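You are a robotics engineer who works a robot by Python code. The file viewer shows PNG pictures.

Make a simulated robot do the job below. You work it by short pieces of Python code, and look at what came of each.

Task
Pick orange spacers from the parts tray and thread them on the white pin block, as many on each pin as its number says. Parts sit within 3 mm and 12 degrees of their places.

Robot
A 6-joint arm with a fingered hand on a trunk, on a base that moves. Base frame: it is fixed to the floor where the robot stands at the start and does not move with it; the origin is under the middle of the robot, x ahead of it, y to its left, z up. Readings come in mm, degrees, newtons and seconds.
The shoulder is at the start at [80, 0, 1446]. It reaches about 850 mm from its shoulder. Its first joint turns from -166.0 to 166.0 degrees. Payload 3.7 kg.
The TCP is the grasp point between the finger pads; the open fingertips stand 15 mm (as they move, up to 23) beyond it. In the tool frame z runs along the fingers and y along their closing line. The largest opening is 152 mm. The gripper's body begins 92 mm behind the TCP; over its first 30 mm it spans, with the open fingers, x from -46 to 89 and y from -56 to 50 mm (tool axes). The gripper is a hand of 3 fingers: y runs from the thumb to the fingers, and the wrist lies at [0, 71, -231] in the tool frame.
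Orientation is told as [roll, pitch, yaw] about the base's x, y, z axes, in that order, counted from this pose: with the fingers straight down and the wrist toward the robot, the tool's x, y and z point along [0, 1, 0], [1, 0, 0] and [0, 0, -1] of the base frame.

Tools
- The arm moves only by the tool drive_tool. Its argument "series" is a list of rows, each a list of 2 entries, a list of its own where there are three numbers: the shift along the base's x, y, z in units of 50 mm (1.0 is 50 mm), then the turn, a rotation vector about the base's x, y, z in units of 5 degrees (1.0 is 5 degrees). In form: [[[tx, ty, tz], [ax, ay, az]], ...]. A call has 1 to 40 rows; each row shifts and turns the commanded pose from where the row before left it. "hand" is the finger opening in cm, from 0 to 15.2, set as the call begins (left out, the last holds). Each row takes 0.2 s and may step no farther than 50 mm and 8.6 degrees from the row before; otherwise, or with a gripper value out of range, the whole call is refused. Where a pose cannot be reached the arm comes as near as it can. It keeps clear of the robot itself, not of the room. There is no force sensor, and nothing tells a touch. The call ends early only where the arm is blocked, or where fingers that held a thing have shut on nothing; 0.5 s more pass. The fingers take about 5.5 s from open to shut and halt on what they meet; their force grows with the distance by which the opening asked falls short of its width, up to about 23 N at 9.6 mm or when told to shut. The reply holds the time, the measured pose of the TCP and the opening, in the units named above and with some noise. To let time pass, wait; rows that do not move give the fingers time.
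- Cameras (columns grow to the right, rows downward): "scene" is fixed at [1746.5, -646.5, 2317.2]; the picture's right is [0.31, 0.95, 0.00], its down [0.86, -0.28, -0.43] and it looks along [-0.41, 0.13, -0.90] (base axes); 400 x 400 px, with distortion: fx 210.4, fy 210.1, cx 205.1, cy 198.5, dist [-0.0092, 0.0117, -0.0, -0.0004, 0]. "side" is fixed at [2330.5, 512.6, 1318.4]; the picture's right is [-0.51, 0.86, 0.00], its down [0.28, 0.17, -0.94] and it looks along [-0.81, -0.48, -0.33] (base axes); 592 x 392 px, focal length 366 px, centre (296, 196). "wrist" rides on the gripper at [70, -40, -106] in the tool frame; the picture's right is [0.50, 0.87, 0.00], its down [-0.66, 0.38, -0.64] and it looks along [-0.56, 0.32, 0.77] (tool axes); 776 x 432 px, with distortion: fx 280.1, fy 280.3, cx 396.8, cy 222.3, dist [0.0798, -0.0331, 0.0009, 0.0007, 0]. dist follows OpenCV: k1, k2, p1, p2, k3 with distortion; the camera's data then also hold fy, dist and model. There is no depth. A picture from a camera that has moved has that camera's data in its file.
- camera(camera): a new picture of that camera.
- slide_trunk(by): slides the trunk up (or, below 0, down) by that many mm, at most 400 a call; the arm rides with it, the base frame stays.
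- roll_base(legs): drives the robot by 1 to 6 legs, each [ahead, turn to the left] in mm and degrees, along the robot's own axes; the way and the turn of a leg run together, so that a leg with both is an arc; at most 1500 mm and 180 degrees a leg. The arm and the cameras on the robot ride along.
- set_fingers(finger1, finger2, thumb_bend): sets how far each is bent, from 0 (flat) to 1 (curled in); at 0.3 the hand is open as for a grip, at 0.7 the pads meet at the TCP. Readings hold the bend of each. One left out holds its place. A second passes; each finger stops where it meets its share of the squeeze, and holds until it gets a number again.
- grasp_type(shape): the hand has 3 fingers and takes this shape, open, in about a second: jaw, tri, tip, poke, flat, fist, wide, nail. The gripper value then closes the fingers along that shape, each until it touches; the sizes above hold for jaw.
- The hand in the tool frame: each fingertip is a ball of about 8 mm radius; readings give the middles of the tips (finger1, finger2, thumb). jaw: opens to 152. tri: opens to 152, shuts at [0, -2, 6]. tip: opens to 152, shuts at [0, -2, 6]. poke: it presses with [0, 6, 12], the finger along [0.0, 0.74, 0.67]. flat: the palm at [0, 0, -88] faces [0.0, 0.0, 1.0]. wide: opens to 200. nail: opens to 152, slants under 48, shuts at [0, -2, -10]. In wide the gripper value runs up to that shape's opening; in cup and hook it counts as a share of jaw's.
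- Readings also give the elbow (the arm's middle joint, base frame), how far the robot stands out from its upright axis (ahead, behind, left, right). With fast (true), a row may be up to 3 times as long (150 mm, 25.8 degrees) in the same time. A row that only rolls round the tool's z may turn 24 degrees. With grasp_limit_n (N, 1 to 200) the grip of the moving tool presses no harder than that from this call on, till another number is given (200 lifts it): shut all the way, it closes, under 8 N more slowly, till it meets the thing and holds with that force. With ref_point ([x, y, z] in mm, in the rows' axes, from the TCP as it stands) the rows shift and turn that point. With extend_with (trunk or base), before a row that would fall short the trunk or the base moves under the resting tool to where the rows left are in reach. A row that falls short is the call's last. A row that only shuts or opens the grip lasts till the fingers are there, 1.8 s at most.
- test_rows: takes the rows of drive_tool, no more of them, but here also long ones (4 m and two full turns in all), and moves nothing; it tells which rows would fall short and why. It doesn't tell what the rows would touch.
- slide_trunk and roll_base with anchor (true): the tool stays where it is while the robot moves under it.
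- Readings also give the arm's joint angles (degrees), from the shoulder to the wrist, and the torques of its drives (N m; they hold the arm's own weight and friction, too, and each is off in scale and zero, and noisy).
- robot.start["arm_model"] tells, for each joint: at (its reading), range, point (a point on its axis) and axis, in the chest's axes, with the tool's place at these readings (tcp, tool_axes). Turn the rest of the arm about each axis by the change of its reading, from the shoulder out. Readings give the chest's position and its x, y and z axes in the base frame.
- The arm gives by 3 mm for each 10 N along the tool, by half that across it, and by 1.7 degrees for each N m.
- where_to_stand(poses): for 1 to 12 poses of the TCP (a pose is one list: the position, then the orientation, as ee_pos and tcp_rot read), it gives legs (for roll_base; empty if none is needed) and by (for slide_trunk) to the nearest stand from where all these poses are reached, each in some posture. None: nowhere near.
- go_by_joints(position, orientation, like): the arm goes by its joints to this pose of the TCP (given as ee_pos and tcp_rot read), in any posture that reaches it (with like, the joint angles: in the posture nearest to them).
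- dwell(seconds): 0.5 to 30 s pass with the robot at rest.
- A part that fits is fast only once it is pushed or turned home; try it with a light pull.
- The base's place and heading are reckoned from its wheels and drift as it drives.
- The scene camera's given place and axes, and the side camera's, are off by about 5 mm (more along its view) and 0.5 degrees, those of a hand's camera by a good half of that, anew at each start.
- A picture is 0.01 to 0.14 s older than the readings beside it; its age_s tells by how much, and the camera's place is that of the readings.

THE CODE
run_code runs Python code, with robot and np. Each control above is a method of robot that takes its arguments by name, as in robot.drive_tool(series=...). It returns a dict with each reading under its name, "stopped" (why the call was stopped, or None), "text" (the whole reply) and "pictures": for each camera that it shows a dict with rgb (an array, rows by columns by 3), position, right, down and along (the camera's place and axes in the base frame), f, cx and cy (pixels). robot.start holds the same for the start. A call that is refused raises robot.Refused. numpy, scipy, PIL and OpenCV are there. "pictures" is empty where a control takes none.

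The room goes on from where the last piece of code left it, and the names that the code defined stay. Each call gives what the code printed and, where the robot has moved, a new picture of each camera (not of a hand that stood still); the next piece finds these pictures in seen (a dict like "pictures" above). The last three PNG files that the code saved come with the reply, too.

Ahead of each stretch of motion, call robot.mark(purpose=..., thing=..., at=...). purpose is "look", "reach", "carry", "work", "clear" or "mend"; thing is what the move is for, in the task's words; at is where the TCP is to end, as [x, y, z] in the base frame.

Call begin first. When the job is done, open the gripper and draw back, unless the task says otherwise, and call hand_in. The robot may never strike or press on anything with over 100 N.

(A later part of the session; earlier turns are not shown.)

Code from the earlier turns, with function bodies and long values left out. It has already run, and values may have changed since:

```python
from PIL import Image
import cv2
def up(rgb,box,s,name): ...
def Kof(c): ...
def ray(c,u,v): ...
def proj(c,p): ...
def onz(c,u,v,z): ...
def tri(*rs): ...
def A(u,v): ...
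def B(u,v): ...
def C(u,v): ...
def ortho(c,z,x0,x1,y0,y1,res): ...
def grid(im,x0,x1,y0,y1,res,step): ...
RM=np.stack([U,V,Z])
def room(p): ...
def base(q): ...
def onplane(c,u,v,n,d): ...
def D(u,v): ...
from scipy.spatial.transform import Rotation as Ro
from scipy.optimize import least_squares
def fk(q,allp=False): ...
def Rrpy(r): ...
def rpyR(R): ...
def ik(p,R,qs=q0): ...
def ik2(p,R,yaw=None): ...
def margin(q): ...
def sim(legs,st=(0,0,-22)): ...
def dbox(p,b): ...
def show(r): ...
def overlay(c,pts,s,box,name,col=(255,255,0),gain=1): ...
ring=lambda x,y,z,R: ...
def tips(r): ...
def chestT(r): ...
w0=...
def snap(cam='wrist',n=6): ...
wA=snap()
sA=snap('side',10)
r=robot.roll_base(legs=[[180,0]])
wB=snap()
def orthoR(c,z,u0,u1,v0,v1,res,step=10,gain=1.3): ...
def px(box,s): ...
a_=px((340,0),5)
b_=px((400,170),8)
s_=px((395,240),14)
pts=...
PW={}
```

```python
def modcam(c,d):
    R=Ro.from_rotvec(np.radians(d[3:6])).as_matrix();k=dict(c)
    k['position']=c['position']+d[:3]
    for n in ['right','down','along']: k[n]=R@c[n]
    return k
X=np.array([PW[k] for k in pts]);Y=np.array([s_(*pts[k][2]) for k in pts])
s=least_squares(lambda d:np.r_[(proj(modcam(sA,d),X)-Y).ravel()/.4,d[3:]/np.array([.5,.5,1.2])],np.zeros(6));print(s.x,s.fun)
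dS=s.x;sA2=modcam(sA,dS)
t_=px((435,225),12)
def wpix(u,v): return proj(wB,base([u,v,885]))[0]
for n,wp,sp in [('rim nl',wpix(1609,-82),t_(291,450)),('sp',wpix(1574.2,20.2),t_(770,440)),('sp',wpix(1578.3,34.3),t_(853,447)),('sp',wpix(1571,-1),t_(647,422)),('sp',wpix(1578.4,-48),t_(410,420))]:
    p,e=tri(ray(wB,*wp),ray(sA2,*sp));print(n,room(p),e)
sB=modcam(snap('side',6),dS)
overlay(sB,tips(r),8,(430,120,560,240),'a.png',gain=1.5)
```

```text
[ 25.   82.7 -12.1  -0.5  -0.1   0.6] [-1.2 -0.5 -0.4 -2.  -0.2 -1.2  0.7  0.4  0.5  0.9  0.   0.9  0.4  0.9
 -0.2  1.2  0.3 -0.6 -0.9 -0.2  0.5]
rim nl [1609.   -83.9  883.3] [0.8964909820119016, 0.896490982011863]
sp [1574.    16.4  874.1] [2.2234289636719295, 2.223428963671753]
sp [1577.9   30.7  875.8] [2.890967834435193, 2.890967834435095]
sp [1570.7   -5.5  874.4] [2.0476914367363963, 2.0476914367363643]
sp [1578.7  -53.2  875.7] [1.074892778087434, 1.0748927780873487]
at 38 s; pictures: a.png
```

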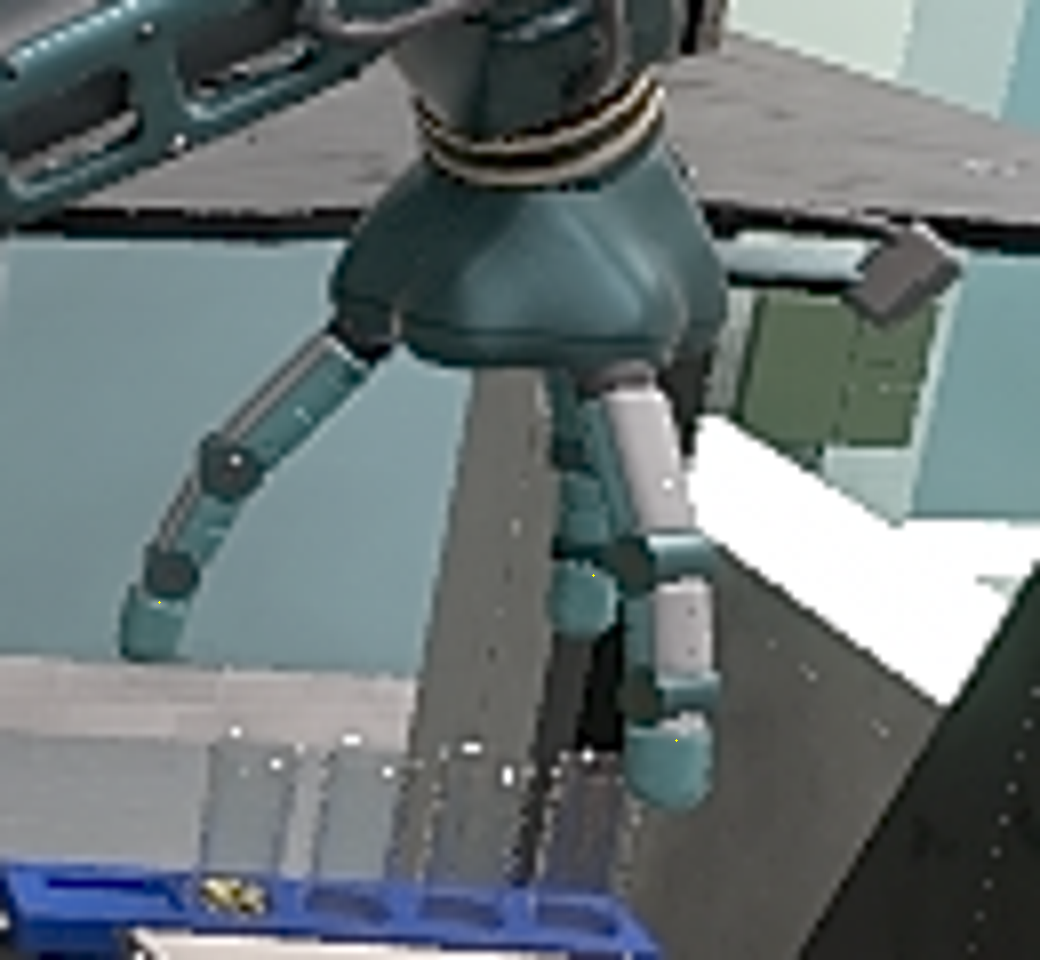

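```python
def sph(c,p,R,n=40):
    d=p-c['position'];L=np.linalg.norm(d);d=d/L;e1=np.cross(d,[.3,.2,1]);e1/=np.linalg.norm(e1);e2=np.cross(d,e1)
    t=np.linspace(0,2*np.pi,n,endpoint=False)[:,None]
    return p-d*R*R/L+R*np.sqrt(1-R*R/L/L)*(e1*np.cos(t)+e2*np.sin(t))
T=tips(r)
overlay(wB,np.vstack([sph(wB,t,8) for t in T]+[T]),2.5,(110,70,710,400),'a.png')
Rt=Rrpy(r['tcp_rot']);print(Rt.T@(wB['position']-r['ee_pos']));
with np.printoptions(precision=4): print([Rt.T@wB[k] for k in ['right','down','along']])
# ortho pixels -> room
o_=lambda x,y:(1450+x/6,80-y/6)
UP=[o_(*p) for p in [(294,163),(317,403),(462,375),(771,274),(745,359),(726,486),(708,570),(375,508),(385,580),(566,654),(660,696),(602,765),(672,784),(771,768),(408,769),(344,791),(643,168)]]
LY=[o_(*p) for p in [(310,235),(267,336),(432,290),(486,227),(594,234),(668,294),(722,222),(553,373),(647,385),(457,451),(526,487),(611,469),(636,547),(634,623),(731,637),(267,537),(307,623),(248,717),(457,574),(533,571),(488,647),(522,710)]]
def rank(UP,LY,floor,rt=17.5,yaws=range(-170,-89,5)):
    ALL=np.array(list(UP)+list(LY))
    for i,p in enumerate(UP):
        oth=np.delete(ALL,i,0);res=[]
        for yw in yaws:
            an=np.radians(93.5+yw+np.array([60,-60,180]))
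            t=np.array(p)+rt*np.stack([np.cos(an),np.sin(an)],1)
            d=np.linalg.norm(t[:,None]-oth[None],axis=2).min(1)
            wl=min(t[:,0].min()-floor[0],floor[1]-t[:,0].max(),t[:,1].min()-floor[2],floor[3]-t[:,1].max())
            res.append((min(d.min()-14.3,wl-3.5),yw,d,wl))
        b=max(res,key=lambda x:x[0]);print(i,np.round(p,1),'score %.1f yaw %d'%b[:2],b[2],'wall %.1f'%b[3])
rank(UP,LY,(1489,1584,-55,56))
print();rank(UP,LY,(1489,1584,-55,56),yaws=range(-180,-60,5))
```

```text
[  72.9  -41.3 -105.6]
[array([0.5011, 0.8654, 0.    ]), array([-0.6618,  0.3832, -0.6443]), array([-0.5576,  0.3227,  0.7649])]
0 [1499.    52.8] score -9.5 yaw -125 [24.   6.3 27.5] wall -6.0
1 [1502.8   12.8] score -6.2 yaw -120 [10.3  8.6  8.1] wall -1.8
2 [1527.    17.5] score -7.7 yaw -110 [12.   6.6 12.1] wall 21.2
3 [1578.5   34.3] score -9.0 yaw -100 [19.3 11.5  5.3] wall -4.9
4 [1574.2   20.2] score -7.0 yaw -105 [7.3 9.8 7.9] wall -1.8
5 [1571.   -1.] score -8.3 yaw -160 [23.7  6.   6.2] wall -4.4
6 [1568.  -15.] score -7.5 yaw -130 [14.8  7.   6.8] wall -0.0
7 [1512.5   -4.7] score -8.7 yaw -100 [5.6 6.7 6.8] wall 6.1
8 [1514.2  -16.7] score -7.1 yaw -90 [7.2 8.3 7.6] wall 7.7
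9 [1544.3  -29. ] score -8.5 yaw -140 [5.8 7.8 6.2] wall 9.2
10 [1560.  -36.] score -7.6 yaw -140 [7.7 7.1 6.7] wall 2.2
11 [1550.3  -47.5] score -10.6 yaw -90 [ 4.6 11.6 11. ] wall -7.1
12 [1562.   -50.7] score -11.2 yaw -170 [ 7.6 15.2  3.1] wall -7.7
13 [1578.5  -48. ] score -11.9 yaw -95 [17.3 27.9  3.3] wall -8.4
14 [1518.   -48.2] score -8.7 yaw -170 [15.   8.6 14.5] wall -5.2
15 [1507.3  -51.8] score -12.4 yaw -170 [10.6 24.6 11.2] wall -8.9
16 [1557.2   52. ] score -8.6 yaw -125 [17.5  5.8 21.2] wall -5.1

0 [1499.    52.8] score -9.5 yaw -125 [24.   6.3 27.5] wall -6.0
1 [1502.8   12.8] score -5.8 yaw -65 [10.6  8.5 15.7] wall -1.5
2 [1527.    17.5] score -6.7 yaw -70 [7.6 8.9 8.4] wall 21.1
3 [1578.5   34.3] score -9.0 yaw -100 [19.3 11.5  5.3] wall -4.9
4 [1574.2   20.2] score -7.0 yaw -105 [7.3 9.8 7.9] wall -1.8
5 [1571.   -1.] score -8.3 yaw -160 [23.7  6.   6.2] wall -4.4
6 [1568.  -15.] score -7.5 yaw -130 [14.8  7.   6.8] wall -0.0
7 [1512.5   -4.7] score -8.7 yaw -100 [5.6 6.7 6.8] wall 6.1
8 [1514.2  -16.7] score -7.1 yaw -90 [7.2 8.3 7.6] wall 7.7
9 [1544.3  -29. ] score -7.7 yaw -80 [6.8 6.7 6.6] wall 13.3
10 [1560.  -36.] score -7.6 yaw -140 [7.7 7.1 6.7] wall 2.2
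11 [1550.3  -47.5] score -7.2 yaw -70 [ 7.1  7.6 16.4] wall -2.9
12 [1562.   -50.7] score -9.6 yaw -70 [ 4.8 13.3 11.1] wall -6.1
13 [1578.5  -48. ] score -11.4 yaw -75 [11.2 30.9  2.9] wall -7.6
14 [1518.   -48.2] score -7.1 yaw -180 [18.   7.2 14.3] wall -2.8
15 [1507.3  -51.8] score -9.5 yaw -65 [12.4 13.5 20.7] wall -6.0
16 [1557.2   52. ] score -8.6 yaw -125 [17.5  5.8 21.2] wall -5.1
at 38 s; pictures: a.png
```

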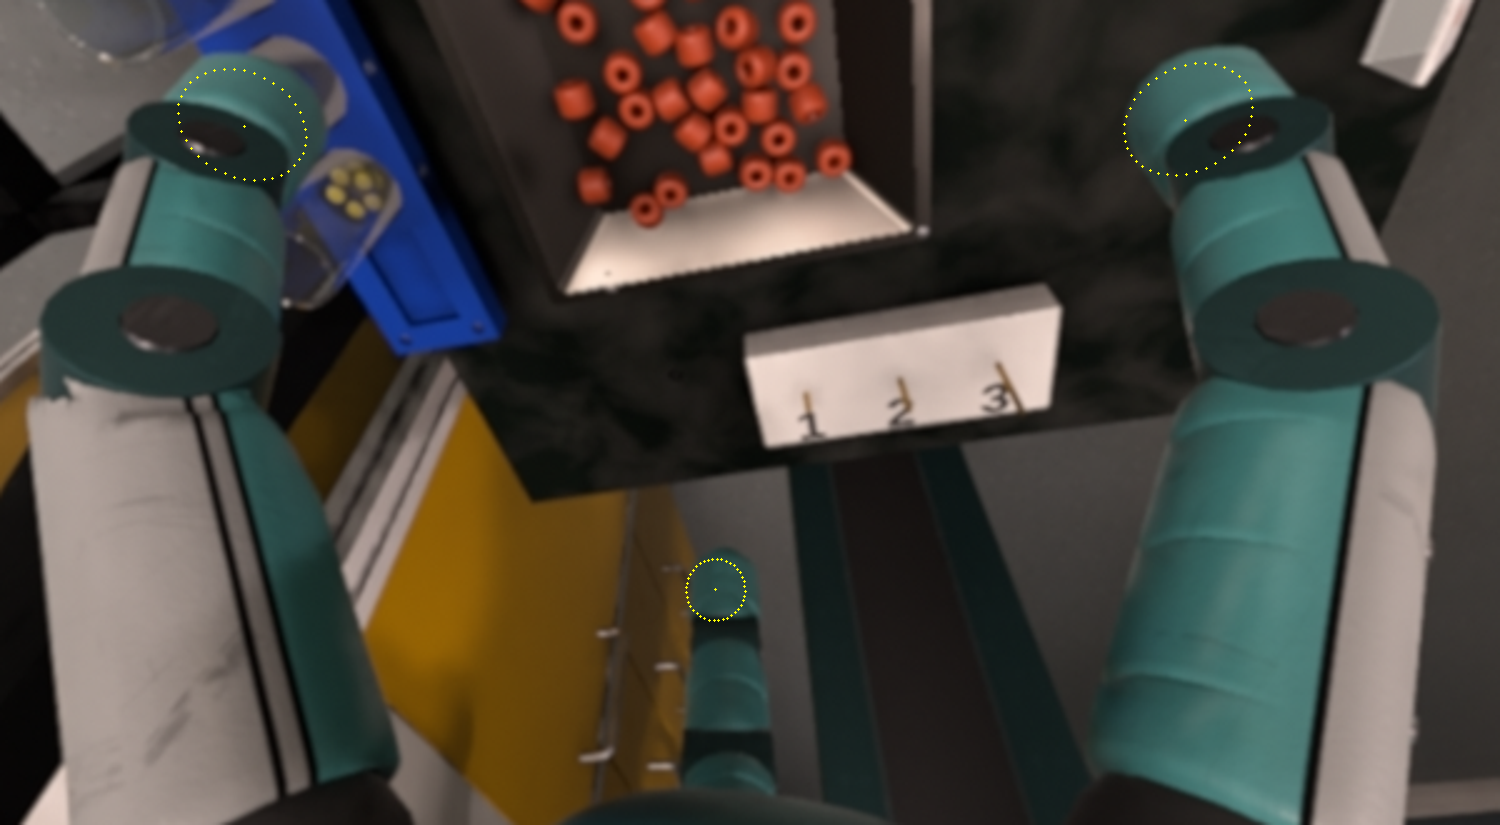

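```python
import time
for i in range(4):
    c=robot.camera(camera='wrist')['pictures']['wrist'];print(c['position'],np.round(c['along']*1000),c['age_s']);time.sleep(.3)
print(wB['position'],seen['wrist']['position'])
from scipy import ndimage as ndi
def orthoraw(c,z,u0,u1,v0,v1,res):
    us=np.arange(u0,u1,res);vs=np.arange(v1,v0,-res)
    VV,UU=np.meshgrid(vs,us,indexing='ij')
    pts=np.stack([UU.ravel(),VV.ravel(),np.full(UU.size,z)],1)@RM
    uv=proj(c,pts).astype(np.float32).reshape(*UU.shape,2)
    return cv2.remap(c['rgbf'].astype(np.float32),uv[...,0],uv[...,1],cv2.INTER_CUBIC)
BX=(1450,1630,-90,80,1/6)
im=orthoraw(wB,885,*BX);mask=ndi.binary_fill_holes((im[...,0]-im[...,2])>45)
holes=ndi.binary_fill_holes((im[...,0]-im[...,2])>45)&~((im[...,0]-im[...,2])>45)
DT=ndi.distance_transform_edt(~((im[...,0]-im[...,2])>45))/6
def clear(t,floor,DT):
    d=ndi.map_coordinates(DT,[(BX[3]-t[...,1])*6,(t[...,0]-BX[0])*6],order=1,mode='nearest')
    wl=np.minimum(np.minimum(t[...,0]-floor[0],floor[1]-t[...,0]),np.minimum(t[...,1]-floor[2],floor[3]-t[...,1]))+7
    return np.minimum(d,wl)
def search(UP,floor,DT,rs=(16,17,18,19,20,22),off=6,yaws=np.arange(-180,-60,3)):
  for i,p in enumerate(UP):
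    g=np.array(np.meshgrid(np.arange(-off,off+.1,1),np.arange(-off,off+.1,1),yaws,rs)).reshape(4,-1).T
    an=np.radians(93.5+g[:,2:3]+np.array([60,-60,180]))
    t=(np.array(p)+g[:,:2])[:,None]+g[:,3,None,None]*np.stack([np.cos(an),np.sin(an)],-1)
    d=clear(t,floor,DT);ok=np.linalg.norm(t-np.array(p),axis=2).min(1)>15.3
    s=np.where(ok,d.min(1),-9);k=s.argmax();print(i,np.round(p,1),g[k],d[k])
search(UP,(1489,1584,-55,56),DT)
Image.fromarray(np.dstack([np.clip(im[...,0],0,255),np.where(DT>6,200,im[...,1]),np.where(DT>8,255,im[...,2])]).clip(0,255).astype(np.uint8)).save('a.png')
```

```text
[1421.4  639.4 1129.2] [ 119. -631. -767.] 0.015
[1421.4  639.4 1129.2] [ 119. -631. -767.] 0.015
[1421.4  639.4 1129.2] [ 119. -631. -767.] 0.015
[1421.4  639.4 1129.2] [ 119. -631. -767.] 0.015
[1421.4  639.4 1129.2] [1421.4  639.4 1129.2]
0 [1499.    52.8] [   5.   -5. -123.   22.] [4.  2.9 2.9]
1 [1502.8   12.8] [  -5.    6. -144.   18.] [5.5 5.  4.4]
2 [1527.    17.5] [  -4.   -1. -123.   22.] [3.3 3.7 3.2]
3 [1578.5   34.3] [ -6.  -5. -87.  22.] [7.  5.4 4.8]
4 [1574.2   20.2] [ -2.   6. -96.  22.] [5.6 7.1 5.1]
5 [1571.   -1.] [   0.    6. -108.   22.] [4.6 2.6 2.2]
6 [1568.  -15.] [  -1.    0. -111.   22.] [5.9 3.5 3. ]
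7 [1512.5   -4.7] [   6.    0. -117.   22.] [3.1 3.3 3.3]
8 [1514.2  -16.7] [ -6.   2. -84.  22.] [3.4 3.4 4.5]
9 [1544.3  -29. ] [   3.   -3. -180.   22.] [2.4 3.1 2.2]
10 [1560.  -36.] [   0.   -1. -147.   22.] [5.7 3.2 2. ]
11 [1550.3  -47.5] [   4.   -2. -177.   18.] [4.  1.8 1.6]
12 [1562.   -50.7] [ -2.   4. -72.  20.] [1.6 2.9 4.6]
13 [1578.5  -48. ] [ -4.  -3. -66.  18.] [1.  1.3 2.5]
14 [1518.   -48.2] [ -4.   1. -66.  20.] [4.  4.1 4.8]
15 [1507.3  -51.8] [  2.   5. -69.  19.] [4.1 4.1 7.3]
16 [1557.2   52. ] [  -3.   -6. -132.   20.] [6.2 4.4 4.5]
at 38 s; pictures: a.png
```

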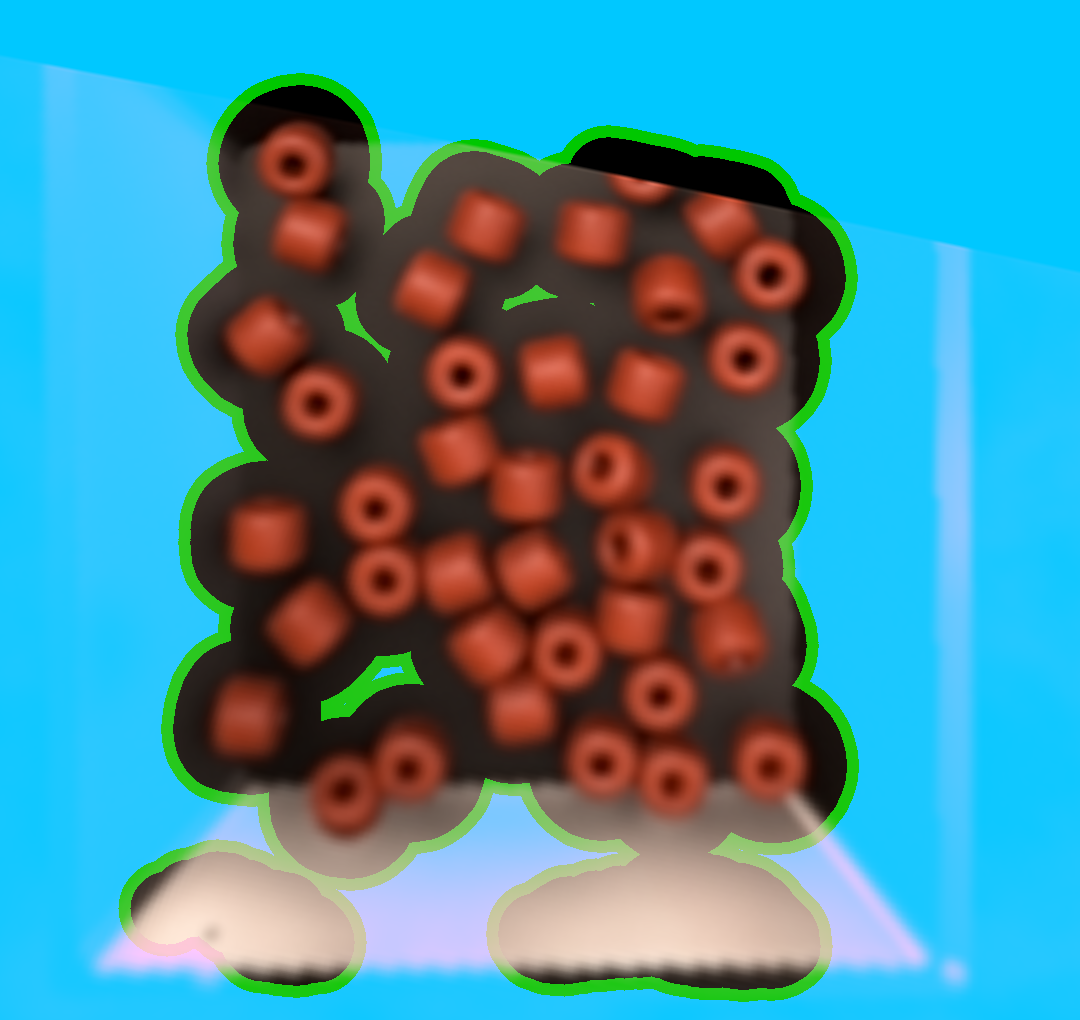

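```python
print(w0['pictures']['wrist']['position'])
LOG=[]
def rec(r,n=6):
    c=snap('wrist',n);c['r']={k:v for k,v in r.items() if k!='pictures'};LOG.append(c)
    Rt=Rrpy(r['tcp_rot'])
    print('#%d'%(len(LOG)-1),'stop',r['stopped'],'t',r['clock'],'ee',room(r['ee_pos']),r['tcp_rot'],'w',r['grip_width'],'cam',room(c['position']),'cam in tool',Rt.T@(c['position']-r['ee_pos']))
    print('   tips',r['fingertips'],'q',r['joint angles'],'chest',r['chest position'],'tq',r['joint torques'])
    return c
wB['r']=r;LOG.append(wB)
robot.mark(purpose='reach',thing='orange spacer in the parts tray',at=[float(v) for v in base([1540,-20,948])])
r=robot.slide_trunk(by=-75);c=rec(r)
overlay(c,[],4,(240,0,540,170),'a.png',gain=1.3)
```

```text
[1699.2   55.3 1127.8]
#1 stop None t 39.5 ee [1541.1  -17.3  946.3] [0.1, -0.1, -19.5] w 151.7 cam [1556.1   62.7 1053. ] cam in tool [  70.   -41.6 -106.7]
   tips [[73.4, 42.0, 6.3], [-72.4, 41.9, 5.3], [-0.3, -84.0, 5.9]] q [1.1, 28.8, 0.0, 88.5, 27.6, -87.4, 140.0] chest [1719.0, 63.1, 1371.4] tq [1.28, 7.32, -0.93, 6.01, 0.6, 0.64, -0.16]
at 40 s; pictures: scene, wrist, side, a.png
```

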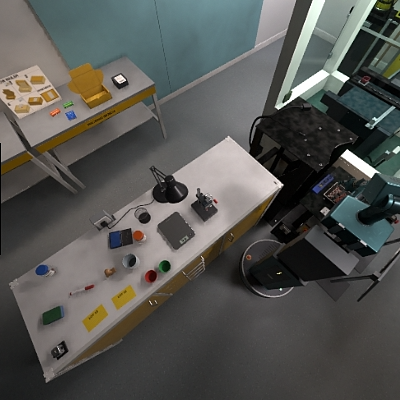

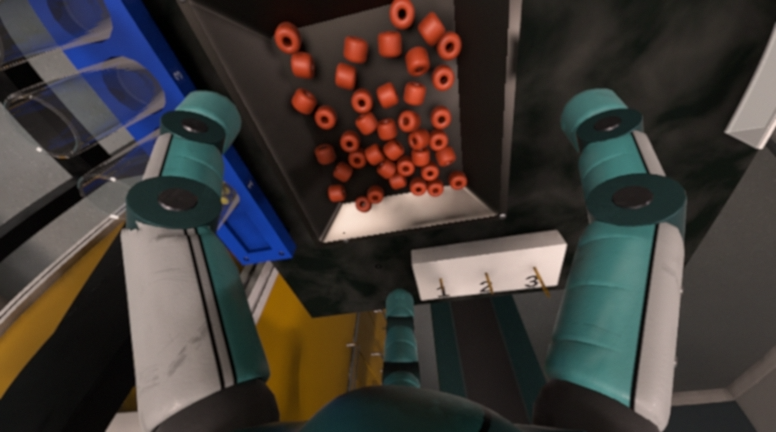

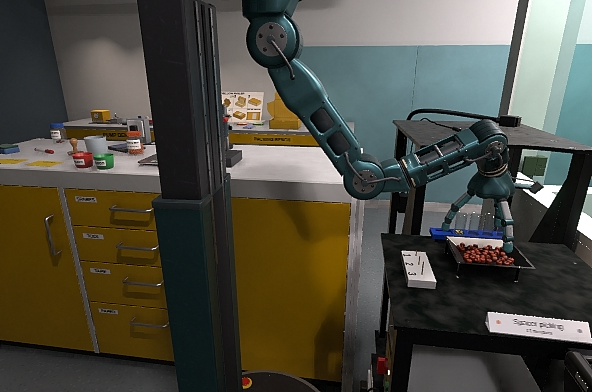

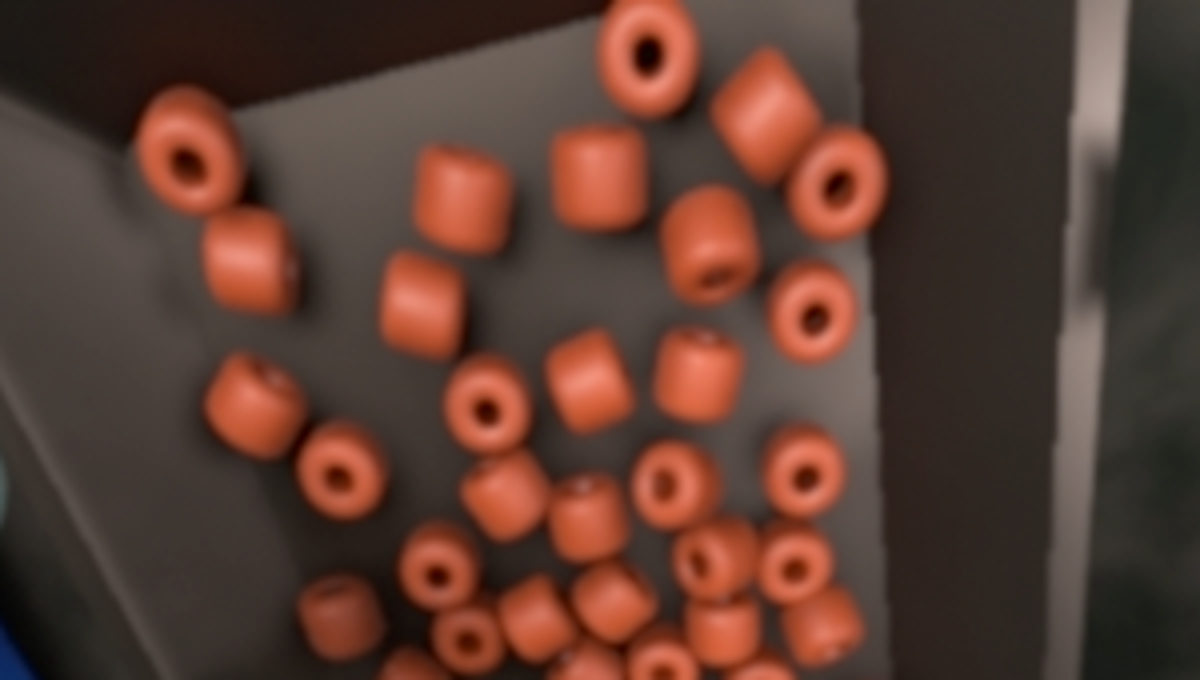

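```python
wC=LOG[1]
Image.fromarray(orthoR(wC,880,1440,1630,-100,90,1/6,gain=1.6)).save('a.png')
overlay(wC,[],7,(400,215,580,315),'b.png')
overlay(wC,[],3,(160,0,560,270),'c.png',gain=2)
```

```text
at 40 s; pictures: a.png, b.png, c.png
```

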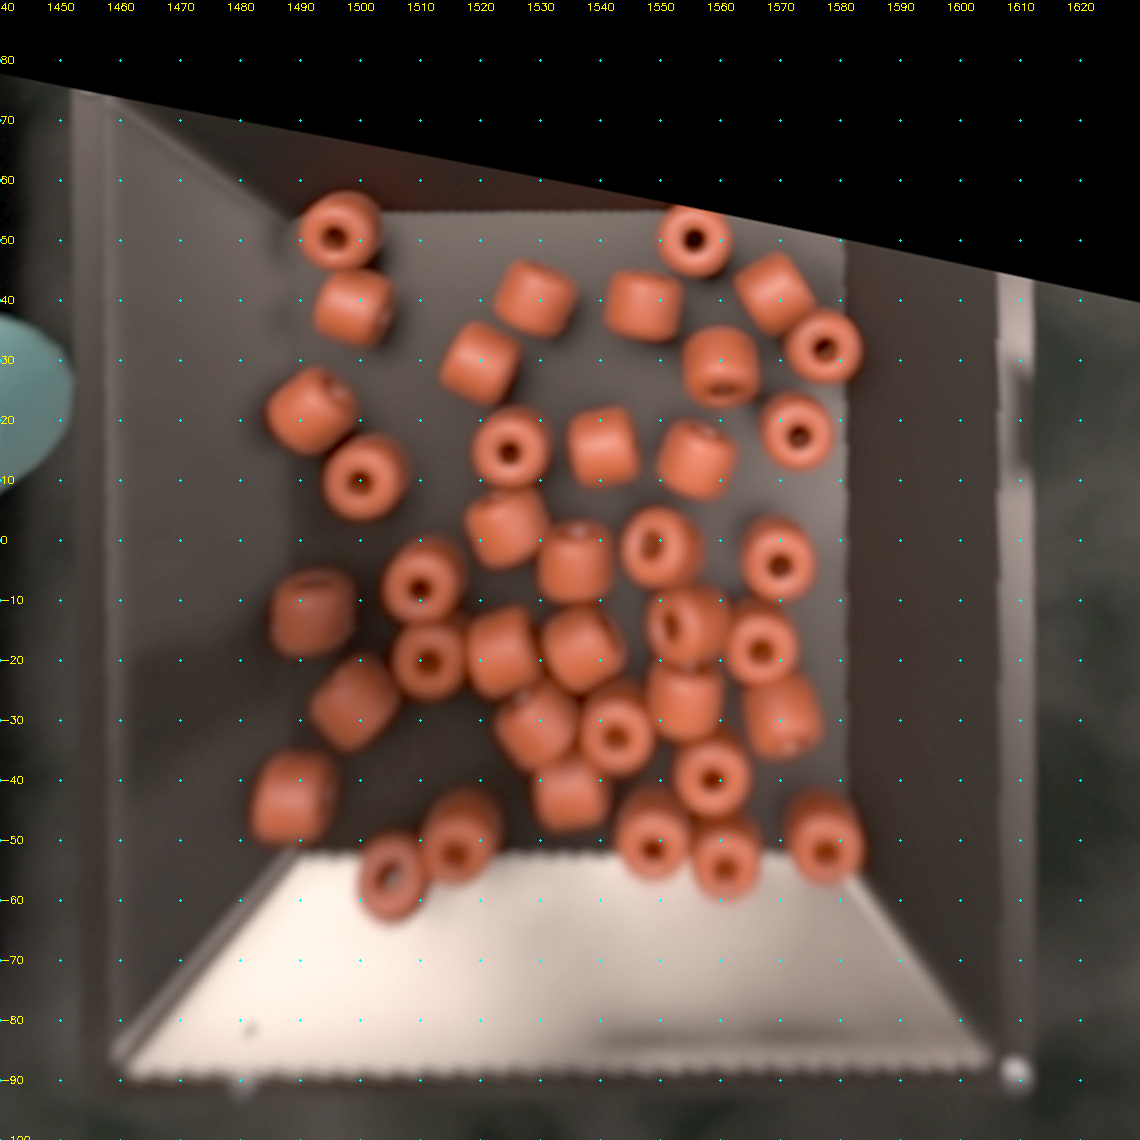

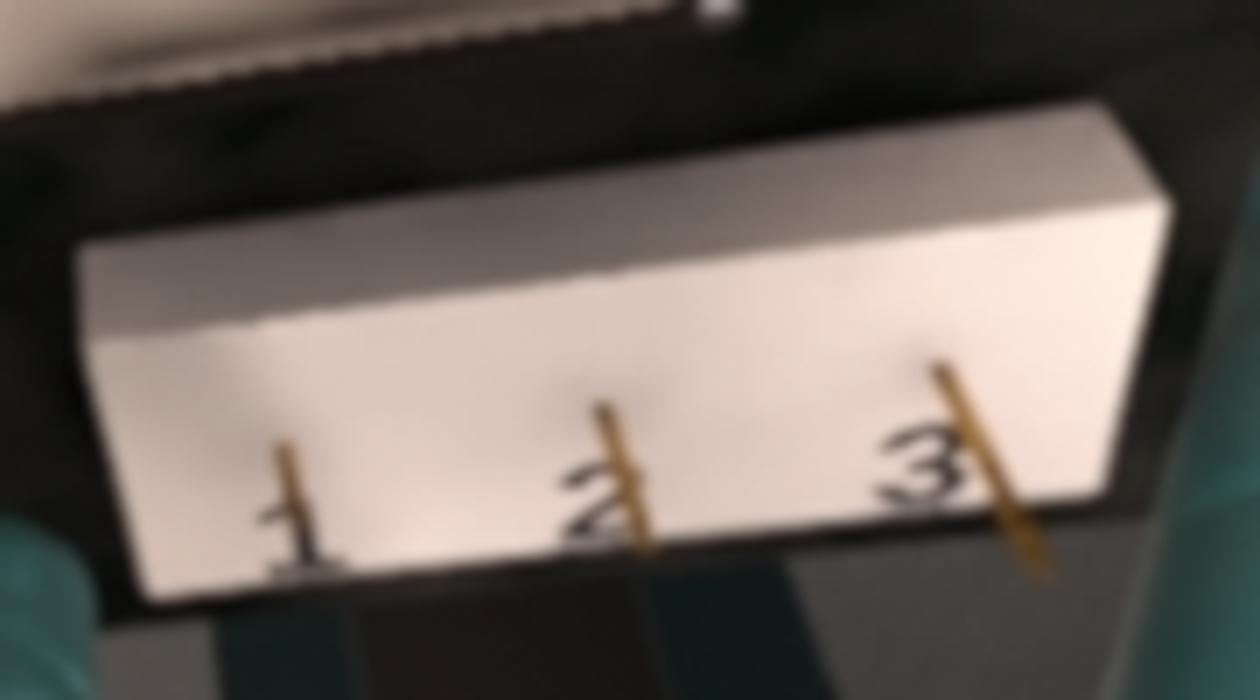

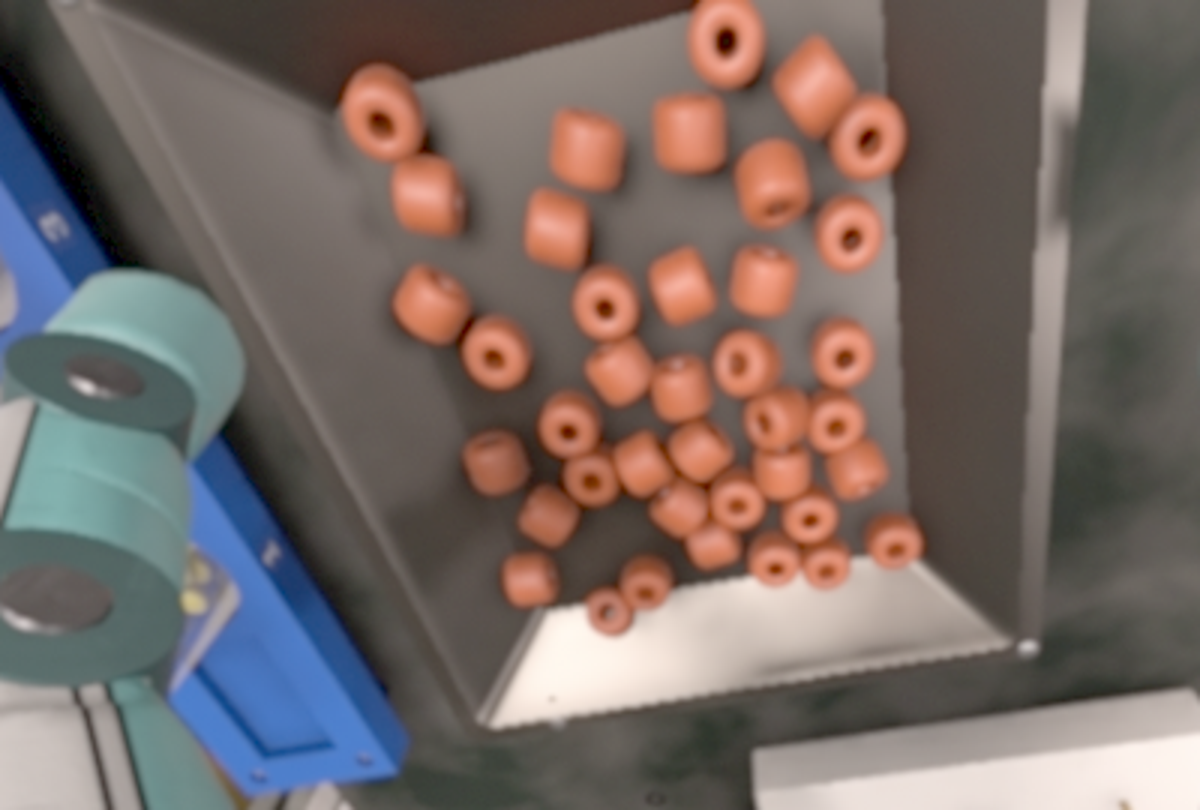

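```python
def toroom(c):
    k=dict(c)
    for n in ['position','right','down','along']: k[n]=RM@c[n]
    return k
def camR(c): return np.stack([c['right'],c['down'],c['along']],1)
def setpose(c,p,R):
    k=dict(c);k['position']=p;k['right'],k['down'],k['along']=R[:,0],R[:,1],R[:,2];return k
def fproj(c,p):
    q=(np.atleast_2d(p)-c['position'])@camR(c);x=q[:,0]/q[:,2];y=q[:,1]/q[:,2]
    k1,k2,p1,p2,_=c['dist'];r2=x*x+y*y;d=1+k1*r2+k2*r2*r2
    return np.stack([c['f']*(x*d+2*p1*x*y+p2*(r2+2*x*x))+c['cx'],c['fy']*(y*d+p1*(r2+2*y*y)+2*p2*x*y)+c['cy']],1)
VIEWS={'A':toroom(wA),'B':toroom(wB),'C':toroom(wC)}
OBS=[]
for k,(a1,b1,s1) in pts.items():
    sg=.25 if k[0]=='c' else .4
    OBS+=[('A',k,a_(*a1),sg),('B',k,b_(*b1),sg if k!='t1' else 1)]
c_=px((400,215),7)
for k,p in {'c1':(85,345),'c2':(143,605),'c3':(1107,493),'c4':(1173,203),'b1':(76,247),'b4':(1100,98),'p1':(285,448),'p2':(602,408),'p3':(940,369),'t2':(649,552),'t3':(1043,574)}.items(): OBS.append(('C',k,c_(*p),.3))
for k,p in {'c4':(1080,183),'b1':(61,272),'b4':(1023,103)}.items(): OBS.append(('B',k,b_(*p),.3))
oB=lambda x,y:fproj(VIEWS['B'],[1450+x/6,80-y/6,885])[0]
oC=lambda x,y:fproj(VIEWS['C'],[1440+x/6,90-y/6,880])[0]
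hb=[(294,163),(317,403),(462,375),(771,274),(745,359),(726,486),(708,570),(375,508),(385,580),(566,654),(660,696),(602,765),(672,784),(771,768),(408,769)]
hc=[(336,237),(360,482),(509,452),(824,348),(799,436),(780,565),(761,650),(420,588),(428,662),(617,736),(712,779),(653,849),(726,869),(827,850),(455,853)]
for i,(p,q_) in enumerate(zip(hb,hc)): OBS+=[('B','s%d'%i,oB(*p),.35),('C','s%d'%i,oC(*q_),.35)]
for k,p,q_ in [('screw',(954,972),(1016,1071)),('screw2',(205,972),(242,1082)),('fl_nl',(250,784),(301,852))]: OBS+=[('B',k,oB(*p),.35),('C',k,oC(*q_),.35)]
OBS+=[('A','tc',(254,169),.6),('B','tc',(322,270),.6),('C','tc',(310,317),.6)]
REL=[('B','C',np.array([0,0,-75.]),np.array([.7,.7,.7])),('A','B',np.array([-11.2,179.6,0]),np.array([2,2,.5]))]
def BA():
    vn=list(VIEWS);pn=sorted({o[1] for o in OBS})
    X0=np.array([tri(*[ray(VIEWS[o[0]],*o[2]) for o in OBS if o[1]==n])[0] for n in pn])
    G={v:([pn.index(o[1]) for o in OBS if o[0]==v],np.array([o[2] for o in OBS if o[0]==v]),np.array([o[3] for o in OBS if o[0]==v])) for v in vn}
    def un(x):
        Rm=Ro.from_rotvec(np.radians(x[:3])).as_matrix();cs={}
        for i,v in enumerate(vn):
            d=x[3+6*i:9+6*i];c=VIEWS[v]
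            cs[v]=setpose(c,c['position']+d[:3],Ro.from_rotvec(np.radians(d[3:])).as_matrix()@camR(c)@Rm)
        return cs,X0+x[3+6*len(vn):].reshape(-1,3)
    def f(x):
        cs,X=un(x);res=[x[:3]/.3,(x[3:3+6*len(vn)].reshape(-1,6)/np.array([1.5,1.5,1,.12,.12,.15])).ravel()]
        for v in vn: res.append(((fproj(cs[v],X[G[v][0]])-G[v][1])/G[v][2][:,None]).ravel())
        for a,b,d,s in REL: res.append((cs[b]['position']-cs[a]['position']-d)/s)
        return np.concatenate(res)
    s=least_squares(f,np.zeros(3+6*len(vn)+3*len(pn)),loss='soft_l1',f_scale=2)
    cs,X=un(s.x)
    with np.printoptions(precision=2): print('mount',s.x[:3],'\n',s.x[3:3+6*len(vn)].reshape(-1,6),'rms',np.sqrt(np.mean(s.fun**2)))
    return cs,dict(zip(pn,X)),s.x[:3]
CS,XP,mrot=BA()
for k,v in XP.items(): print(k,v)
```

```text
mount [ 0.06 -0.03  0.02] 
 [[-0.64  0.46  0.15 -0.04  0.01 -0.11]
 [-0.19 -0.76 -0.47 -0.08  0.05  0.08]
 [ 0.84  0.29  0.32  0.15 -0.06  0.02]] rms 0.6157067486962738
b1 [1529.3 -144.8  846.8]
b4 [1670.6 -142.7  847. ]
c1 [1529.3 -144.   866.7]
c2 [1529.4 -204.9  868.1]
c3 [1671.9 -204.   866.9]
c4 [1671.4 -143.6  866.6]
fl_nl [1486.5  -59.4  867.2]
p1 [1555.1 -170.4  868. ]
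p2 [1600.4 -170.4  867.5]
p3 [1645.8 -170.7  867.2]
s0 [1498.9   51.9  885.9]
s1 [1502.4   11.9  884.4]
s10 [1559.7  -38.1  881.3]
s11 [1549.9  -50.1  880.7]
s12 [1561.9  -53.   881.2]
s13 [1578.8  -51.1  879.5]
s14 [1516.9  -50.9  880.3]
s2 [1526.4   16.4  883. ]
s3 [1578.2   33.2  881.5]
s4 [1573.8   19.3  884.1]
s5 [1570.8   -2.4  882.4]
s6 [1567.8  -16.8  881.2]
s7 [1511.7   -6.1  882.5]
s8 [1513.3  -17.8  883.4]
s9 [1543.9  -31.2  881. ]
screw [1608.1  -81.4  886.9]
screw2 [1486.1  -79.2  891.2]
t1 [1555.1 -170.9  881.9]
t2 [1600.5 -170.7  891.6]
t3 [1645.7 -170.8  900.8]
tc [1379.2 -244.3  844.4]
at 40 s; pictures: none, as the robot has not moved
```

```python
import os,shutil
print(os.cpu_count(),shutil.which('gcc'))
try:
    import numba;print('numba')
except Exception as e: print(e)
cC=CS['C']
upx=hc+[(393,872),(694,239)]
lyx=[(354,307),(311,411),(480,362),(536,299),(644,305),(721,367),(775,294),(603,446),(697,460),(508,527),(575,561),(662,547),(688,626),(686,700),(783,714),(312,613),(354,703),(293,799),(503,653),(582,649),(537,724),(572,788)]
UP=np.array([onz(cC,*oC(*p),879.5)[:2] for p in upx]);LY=np.array([onz(cC,*oC(*p),875.5)[:2] for p in lyx])
print(UP);print(LY)
print([onz(cC,*oC(*p),869.5) for p in [(500,211),(845,500),(849,780),(560,852),(290,540),(290,225)]])
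print([onz(cC,*oC(*p),887) for p in [(998,500),(125,1078),(995,1058),(110,500),(110,95)]])
```

```text
2 None
No module named 'numba'
[[1496.8   51.4]
 [1500.8   10.4]
 [1525.7   15.4]
 [1578.5   32.8]
 [1574.3   18.1]
 [1571.1   -3.5]
 [1567.9  -17.7]
 [1510.9   -7.3]
 [1512.2  -19.6]
 [1543.8  -32. ]
 [1559.7  -39.2]
 [1549.8  -50.8]
 [1562.   -54.2]
 [1578.9  -51. ]
 [1516.8  -51.5]
 [1506.4  -54.6]
 [1556.7   51. ]]
[[1498.5   39.1]
 [1491.1   21.4]
 [1520.1   29.7]
 [1529.6   40.5]
 [1548.1   39.5]
 [1561.3   28.8]
 [1570.6   41.3]
 [1541.1   15.3]
 [1557.2   12.9]
 [1524.9    1.5]
 [1536.3   -4.3]
 [1551.2   -1.9]
 [1555.7  -15.4]
 [1555.3  -28.1]
 [1571.9  -30.5]
 [1491.4  -13.2]
 [1498.6  -28.5]
 [1488.2  -44.9]
 [1524.   -20. ]
 [1537.5  -19.3]
 [1529.8  -32.1]
 [1535.8  -43.1]]
[array([1522.3,   55.3,  869.5]), array([1583.4,    4.2,  869.5]), array([1584.1,  -45.3,  869.5]), array([1533. ,  -57.9,  869.5]), array([1485.2,   -2.8,  869.5]), array([1485.2,   52.8,  869.5])]
[array([1605.4,    9.8,  887. ]), array([1465.8,  -82.3,  887. ]), array([1604.8,  -79.3,  887. ]), array([1463.3,    9.8,  887. ]), array([1463.2,   74.6,  887. ])]
at 40 s; pictures: none, as the robot has not moved
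```

```python
CH=np.array([1719.3,61.,1371.2]);HD=115.55
Rh=Ro.from_euler('z',HD,degrees=True).as_matrix()
# phi: room direction of the thumb (the three fingers stand at phi, phi+120, phi+240)
def Rphi(phi): return Rrpy([0,0,phi+22-60])
def ikroom(p,phi,ch=None):
    ch=CH if ch is None else ch
    return ik2(Rh.T@(base(p)-ch),Rh.T@Rphi(phi))
print([np.degrees(np.arctan2(*(room(t)-room(r['ee_pos']))[1::-1])) for t in tips(r)])
print(ikroom([1541,-19,947],18.5))
for dz in (0,-30):
  for p in [(1501,10,886),(1501,10,930),(1574,18,886),(1512,-20,886),(1555,-170,885),(1646,-170,930)]:
    ok=[ph for ph in range(-25,125,5) if (lambda q,e:e<.3 and q[3]>25)(*ikroom(p,ph,CH+[0,0,dz]))]
    print(dz,p,min(ok),max(ok))
FL=(1485.2,1583.7,-57.9,55.3)
def clr(t,ALL):
    d=np.linalg.norm(t[...,None,:]-ALL,axis=-1).min(-1)-6.0
    wl=np.minimum(np.minimum(t[...,0]-FL[0],FL[1]-t[...,0]),np.minimum(t[...,1]-FL[2],FL[3]-t[...,1]))
    return np.minimum(d,np.where(wl>1,99,-9))
def drawmap(UP,LY,name,tipsets=()):
    ALL=np.vstack([UP,LY]);S=7
    us=np.arange(1470,1600,1/S);vs=np.arange(70,-70,-1/S);VV,UU=np.meshgrid(vs,us,indexing='ij')
    d=clr(np.stack([UU,VV],-1).astype(np.float32),ALL.astype(np.float32))
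    im=np.zeros(d.shape+(3,),np.uint8)+40;im[d>4]=(60,70,60);im[d>5]=(40,110,40);im[d>6]=(0,170,0);im[d>7]=(0,230,120);im[d>8.3]=(0,200,255)
    f=lambda p:(int((p[0]-1470)*S),int((70-p[1])*S))
    for i,p in enumerate(ALL):
        cv2.circle(im,f(p),6*S,(255,140,0) if i<len(UP) else (140,60,40),-1);cv2.putText(im,str(i),f(p+[-1.5,-.7]),0,.5,(255,255,255))
    cv2.rectangle(im,f(FL[0::2]),f(FL[1::2]),(255,255,255))
    for k,ts in enumerate(tipsets):
        for t in ts: cv2.circle(im,f(t),int(8.3*S),[(255,255,0),(255,0,255),(255,255,255)][k%3],1)
    for u in range(1480,1600,10): cv2.putText(im,str(u),f((u-2,68)),0,.35,(255,255,0))
    for v in range(-60,70,10): cv2.putText(im,str(v),f((1470,v-.5)),0,.35,(255,255,0))
    Image.fromarray(im).save(name)
drawmap(UP,LY,'a.png')
```

```text
[np.float64(18.7188701305268), np.float64(-101.43198820253437), np.float64(138.69762741267255)]
(array([  1.2,  28.5,   0. ,  88.9,  27.7, -87.6, 140.1]), np.float64(9.539715854637909e-12))
0 (1501, 10, 886) -10 80
0 (1501, 10, 930) -10 100
0 (1574, 18, 886) -15 75
0 (1512, -20, 886) -10 110
0 (1555, -170, 885) -10 65
0 (1646, -170, 930) -25 40
-30 (1501, 10, 886) -10 95
-30 (1501, 10, 930) -10 110
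-30 (1574, 18, 886) -15 85
-30 (1512, -20, 886) -10 95
-30 (1555, -170, 885) -10 60
-30 (1646, -170, 930) -25 30
at 40 s; pictures: a.png
```

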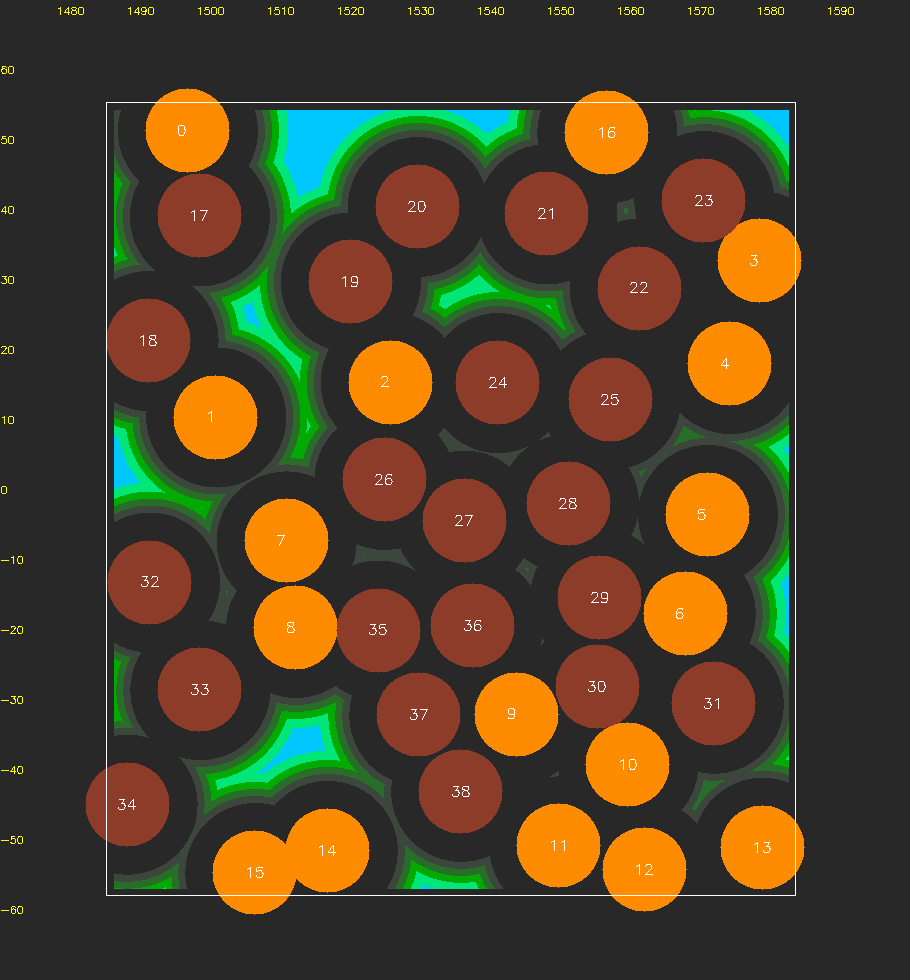

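```python
def ease(n):
    t=np.linspace(0,1,n+1);return np.diff(t*t*(3-2*t))
def rows(d,dphi=0,n=5,rv=None,smooth=True):
    wts=ease(n) if smooth else np.full(n,1/n)
    db=base(d);rv=base([0,0,dphi]) if rv is None else base(rv)
    return [[[float(v) for v in db*k/50],[float(v) for v in rv*k/5]] for k in wts]
CT=np.array([70,-40,-106.])
RCT=np.array([[0.5,0.8660,0],[-0.6624,0.3824,-0.6442],[-0.5579,0.3221,0.7649]]).T
RCT=Ro.from_matrix(RCT).as_matrix()
def handof(c):
    Rt=camR(c)@RCT.T;return c['position']-Rt@CT,Rt
def phiof(Rt): return np.degrees(np.arctan2(-Rt[1,1],-Rt[0,1]))
def mark(purpose,thing,p): robot.mark(purpose=purpose,thing=thing,at=[float(v) for v in base(p)])
p,Rt=handof(cC);print(p,phiof(Rt))
tgt=np.array([1503,10,p[2]])
ser=rows(tgt-p,90-phiof(Rt),22)
t=robot.test_rows(series=ser);print(t['text'])
mark('reach','orange spacer in the parts tray',[1503,10,885])
r=robot.drive_tool(series=ser,hand=1.6,grasp_limit_n=5);c=rec(r);print(r['bend'])
sN=snap('side',6);overlay(sN,[],9,(430,160,550,280),'a.png',gain=1.5)
overlay(c,[],4,(260,60,540,300),'b.png',gain=1.4)
```

```text
[1540.7  -15.3  946.9] 138.5987067939381
would fall short: row 14, 15, 16 (row 14: joint 6 at its end (1 is at the shoulder); short by 3.0 mm and 3.0 degrees; another posture of the arm reaches the last pose; with extend_with the robot looks for a place from which the rows are in reach)
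fingertips at the last pose, as now bent (base frame): [[1474.0, 559.0, 940.0], [1339.0, 504.0, 940.0], [1359.0, 648.0, 940.0]]
#2 stop None t 42.8 ee [1517.9   -0.2  945.5] [-0.2, -0.1, -50.4] w 15.5 cam [1572.4   60.5 1050.8] cam in tool [  69.9  -41.2 -105.6]
   tips [[11.1, 6.6, 4.4], [-11.5, 6.1, 6.1], [-0.2, -15.8, 5.7]] q [-6.0, 29.2, 0.0, 87.6, 5.4, -77.2, 172.7] chest [1719.4, 62.8, 1371.4] tq [1.34, 7.48, -0.83, 6.81, 0.42, 0.66, -0.18]
[0.68, 0.68, 0.66]
at 43 s; pictures: scene, wrist, side, a.png, b.png
```

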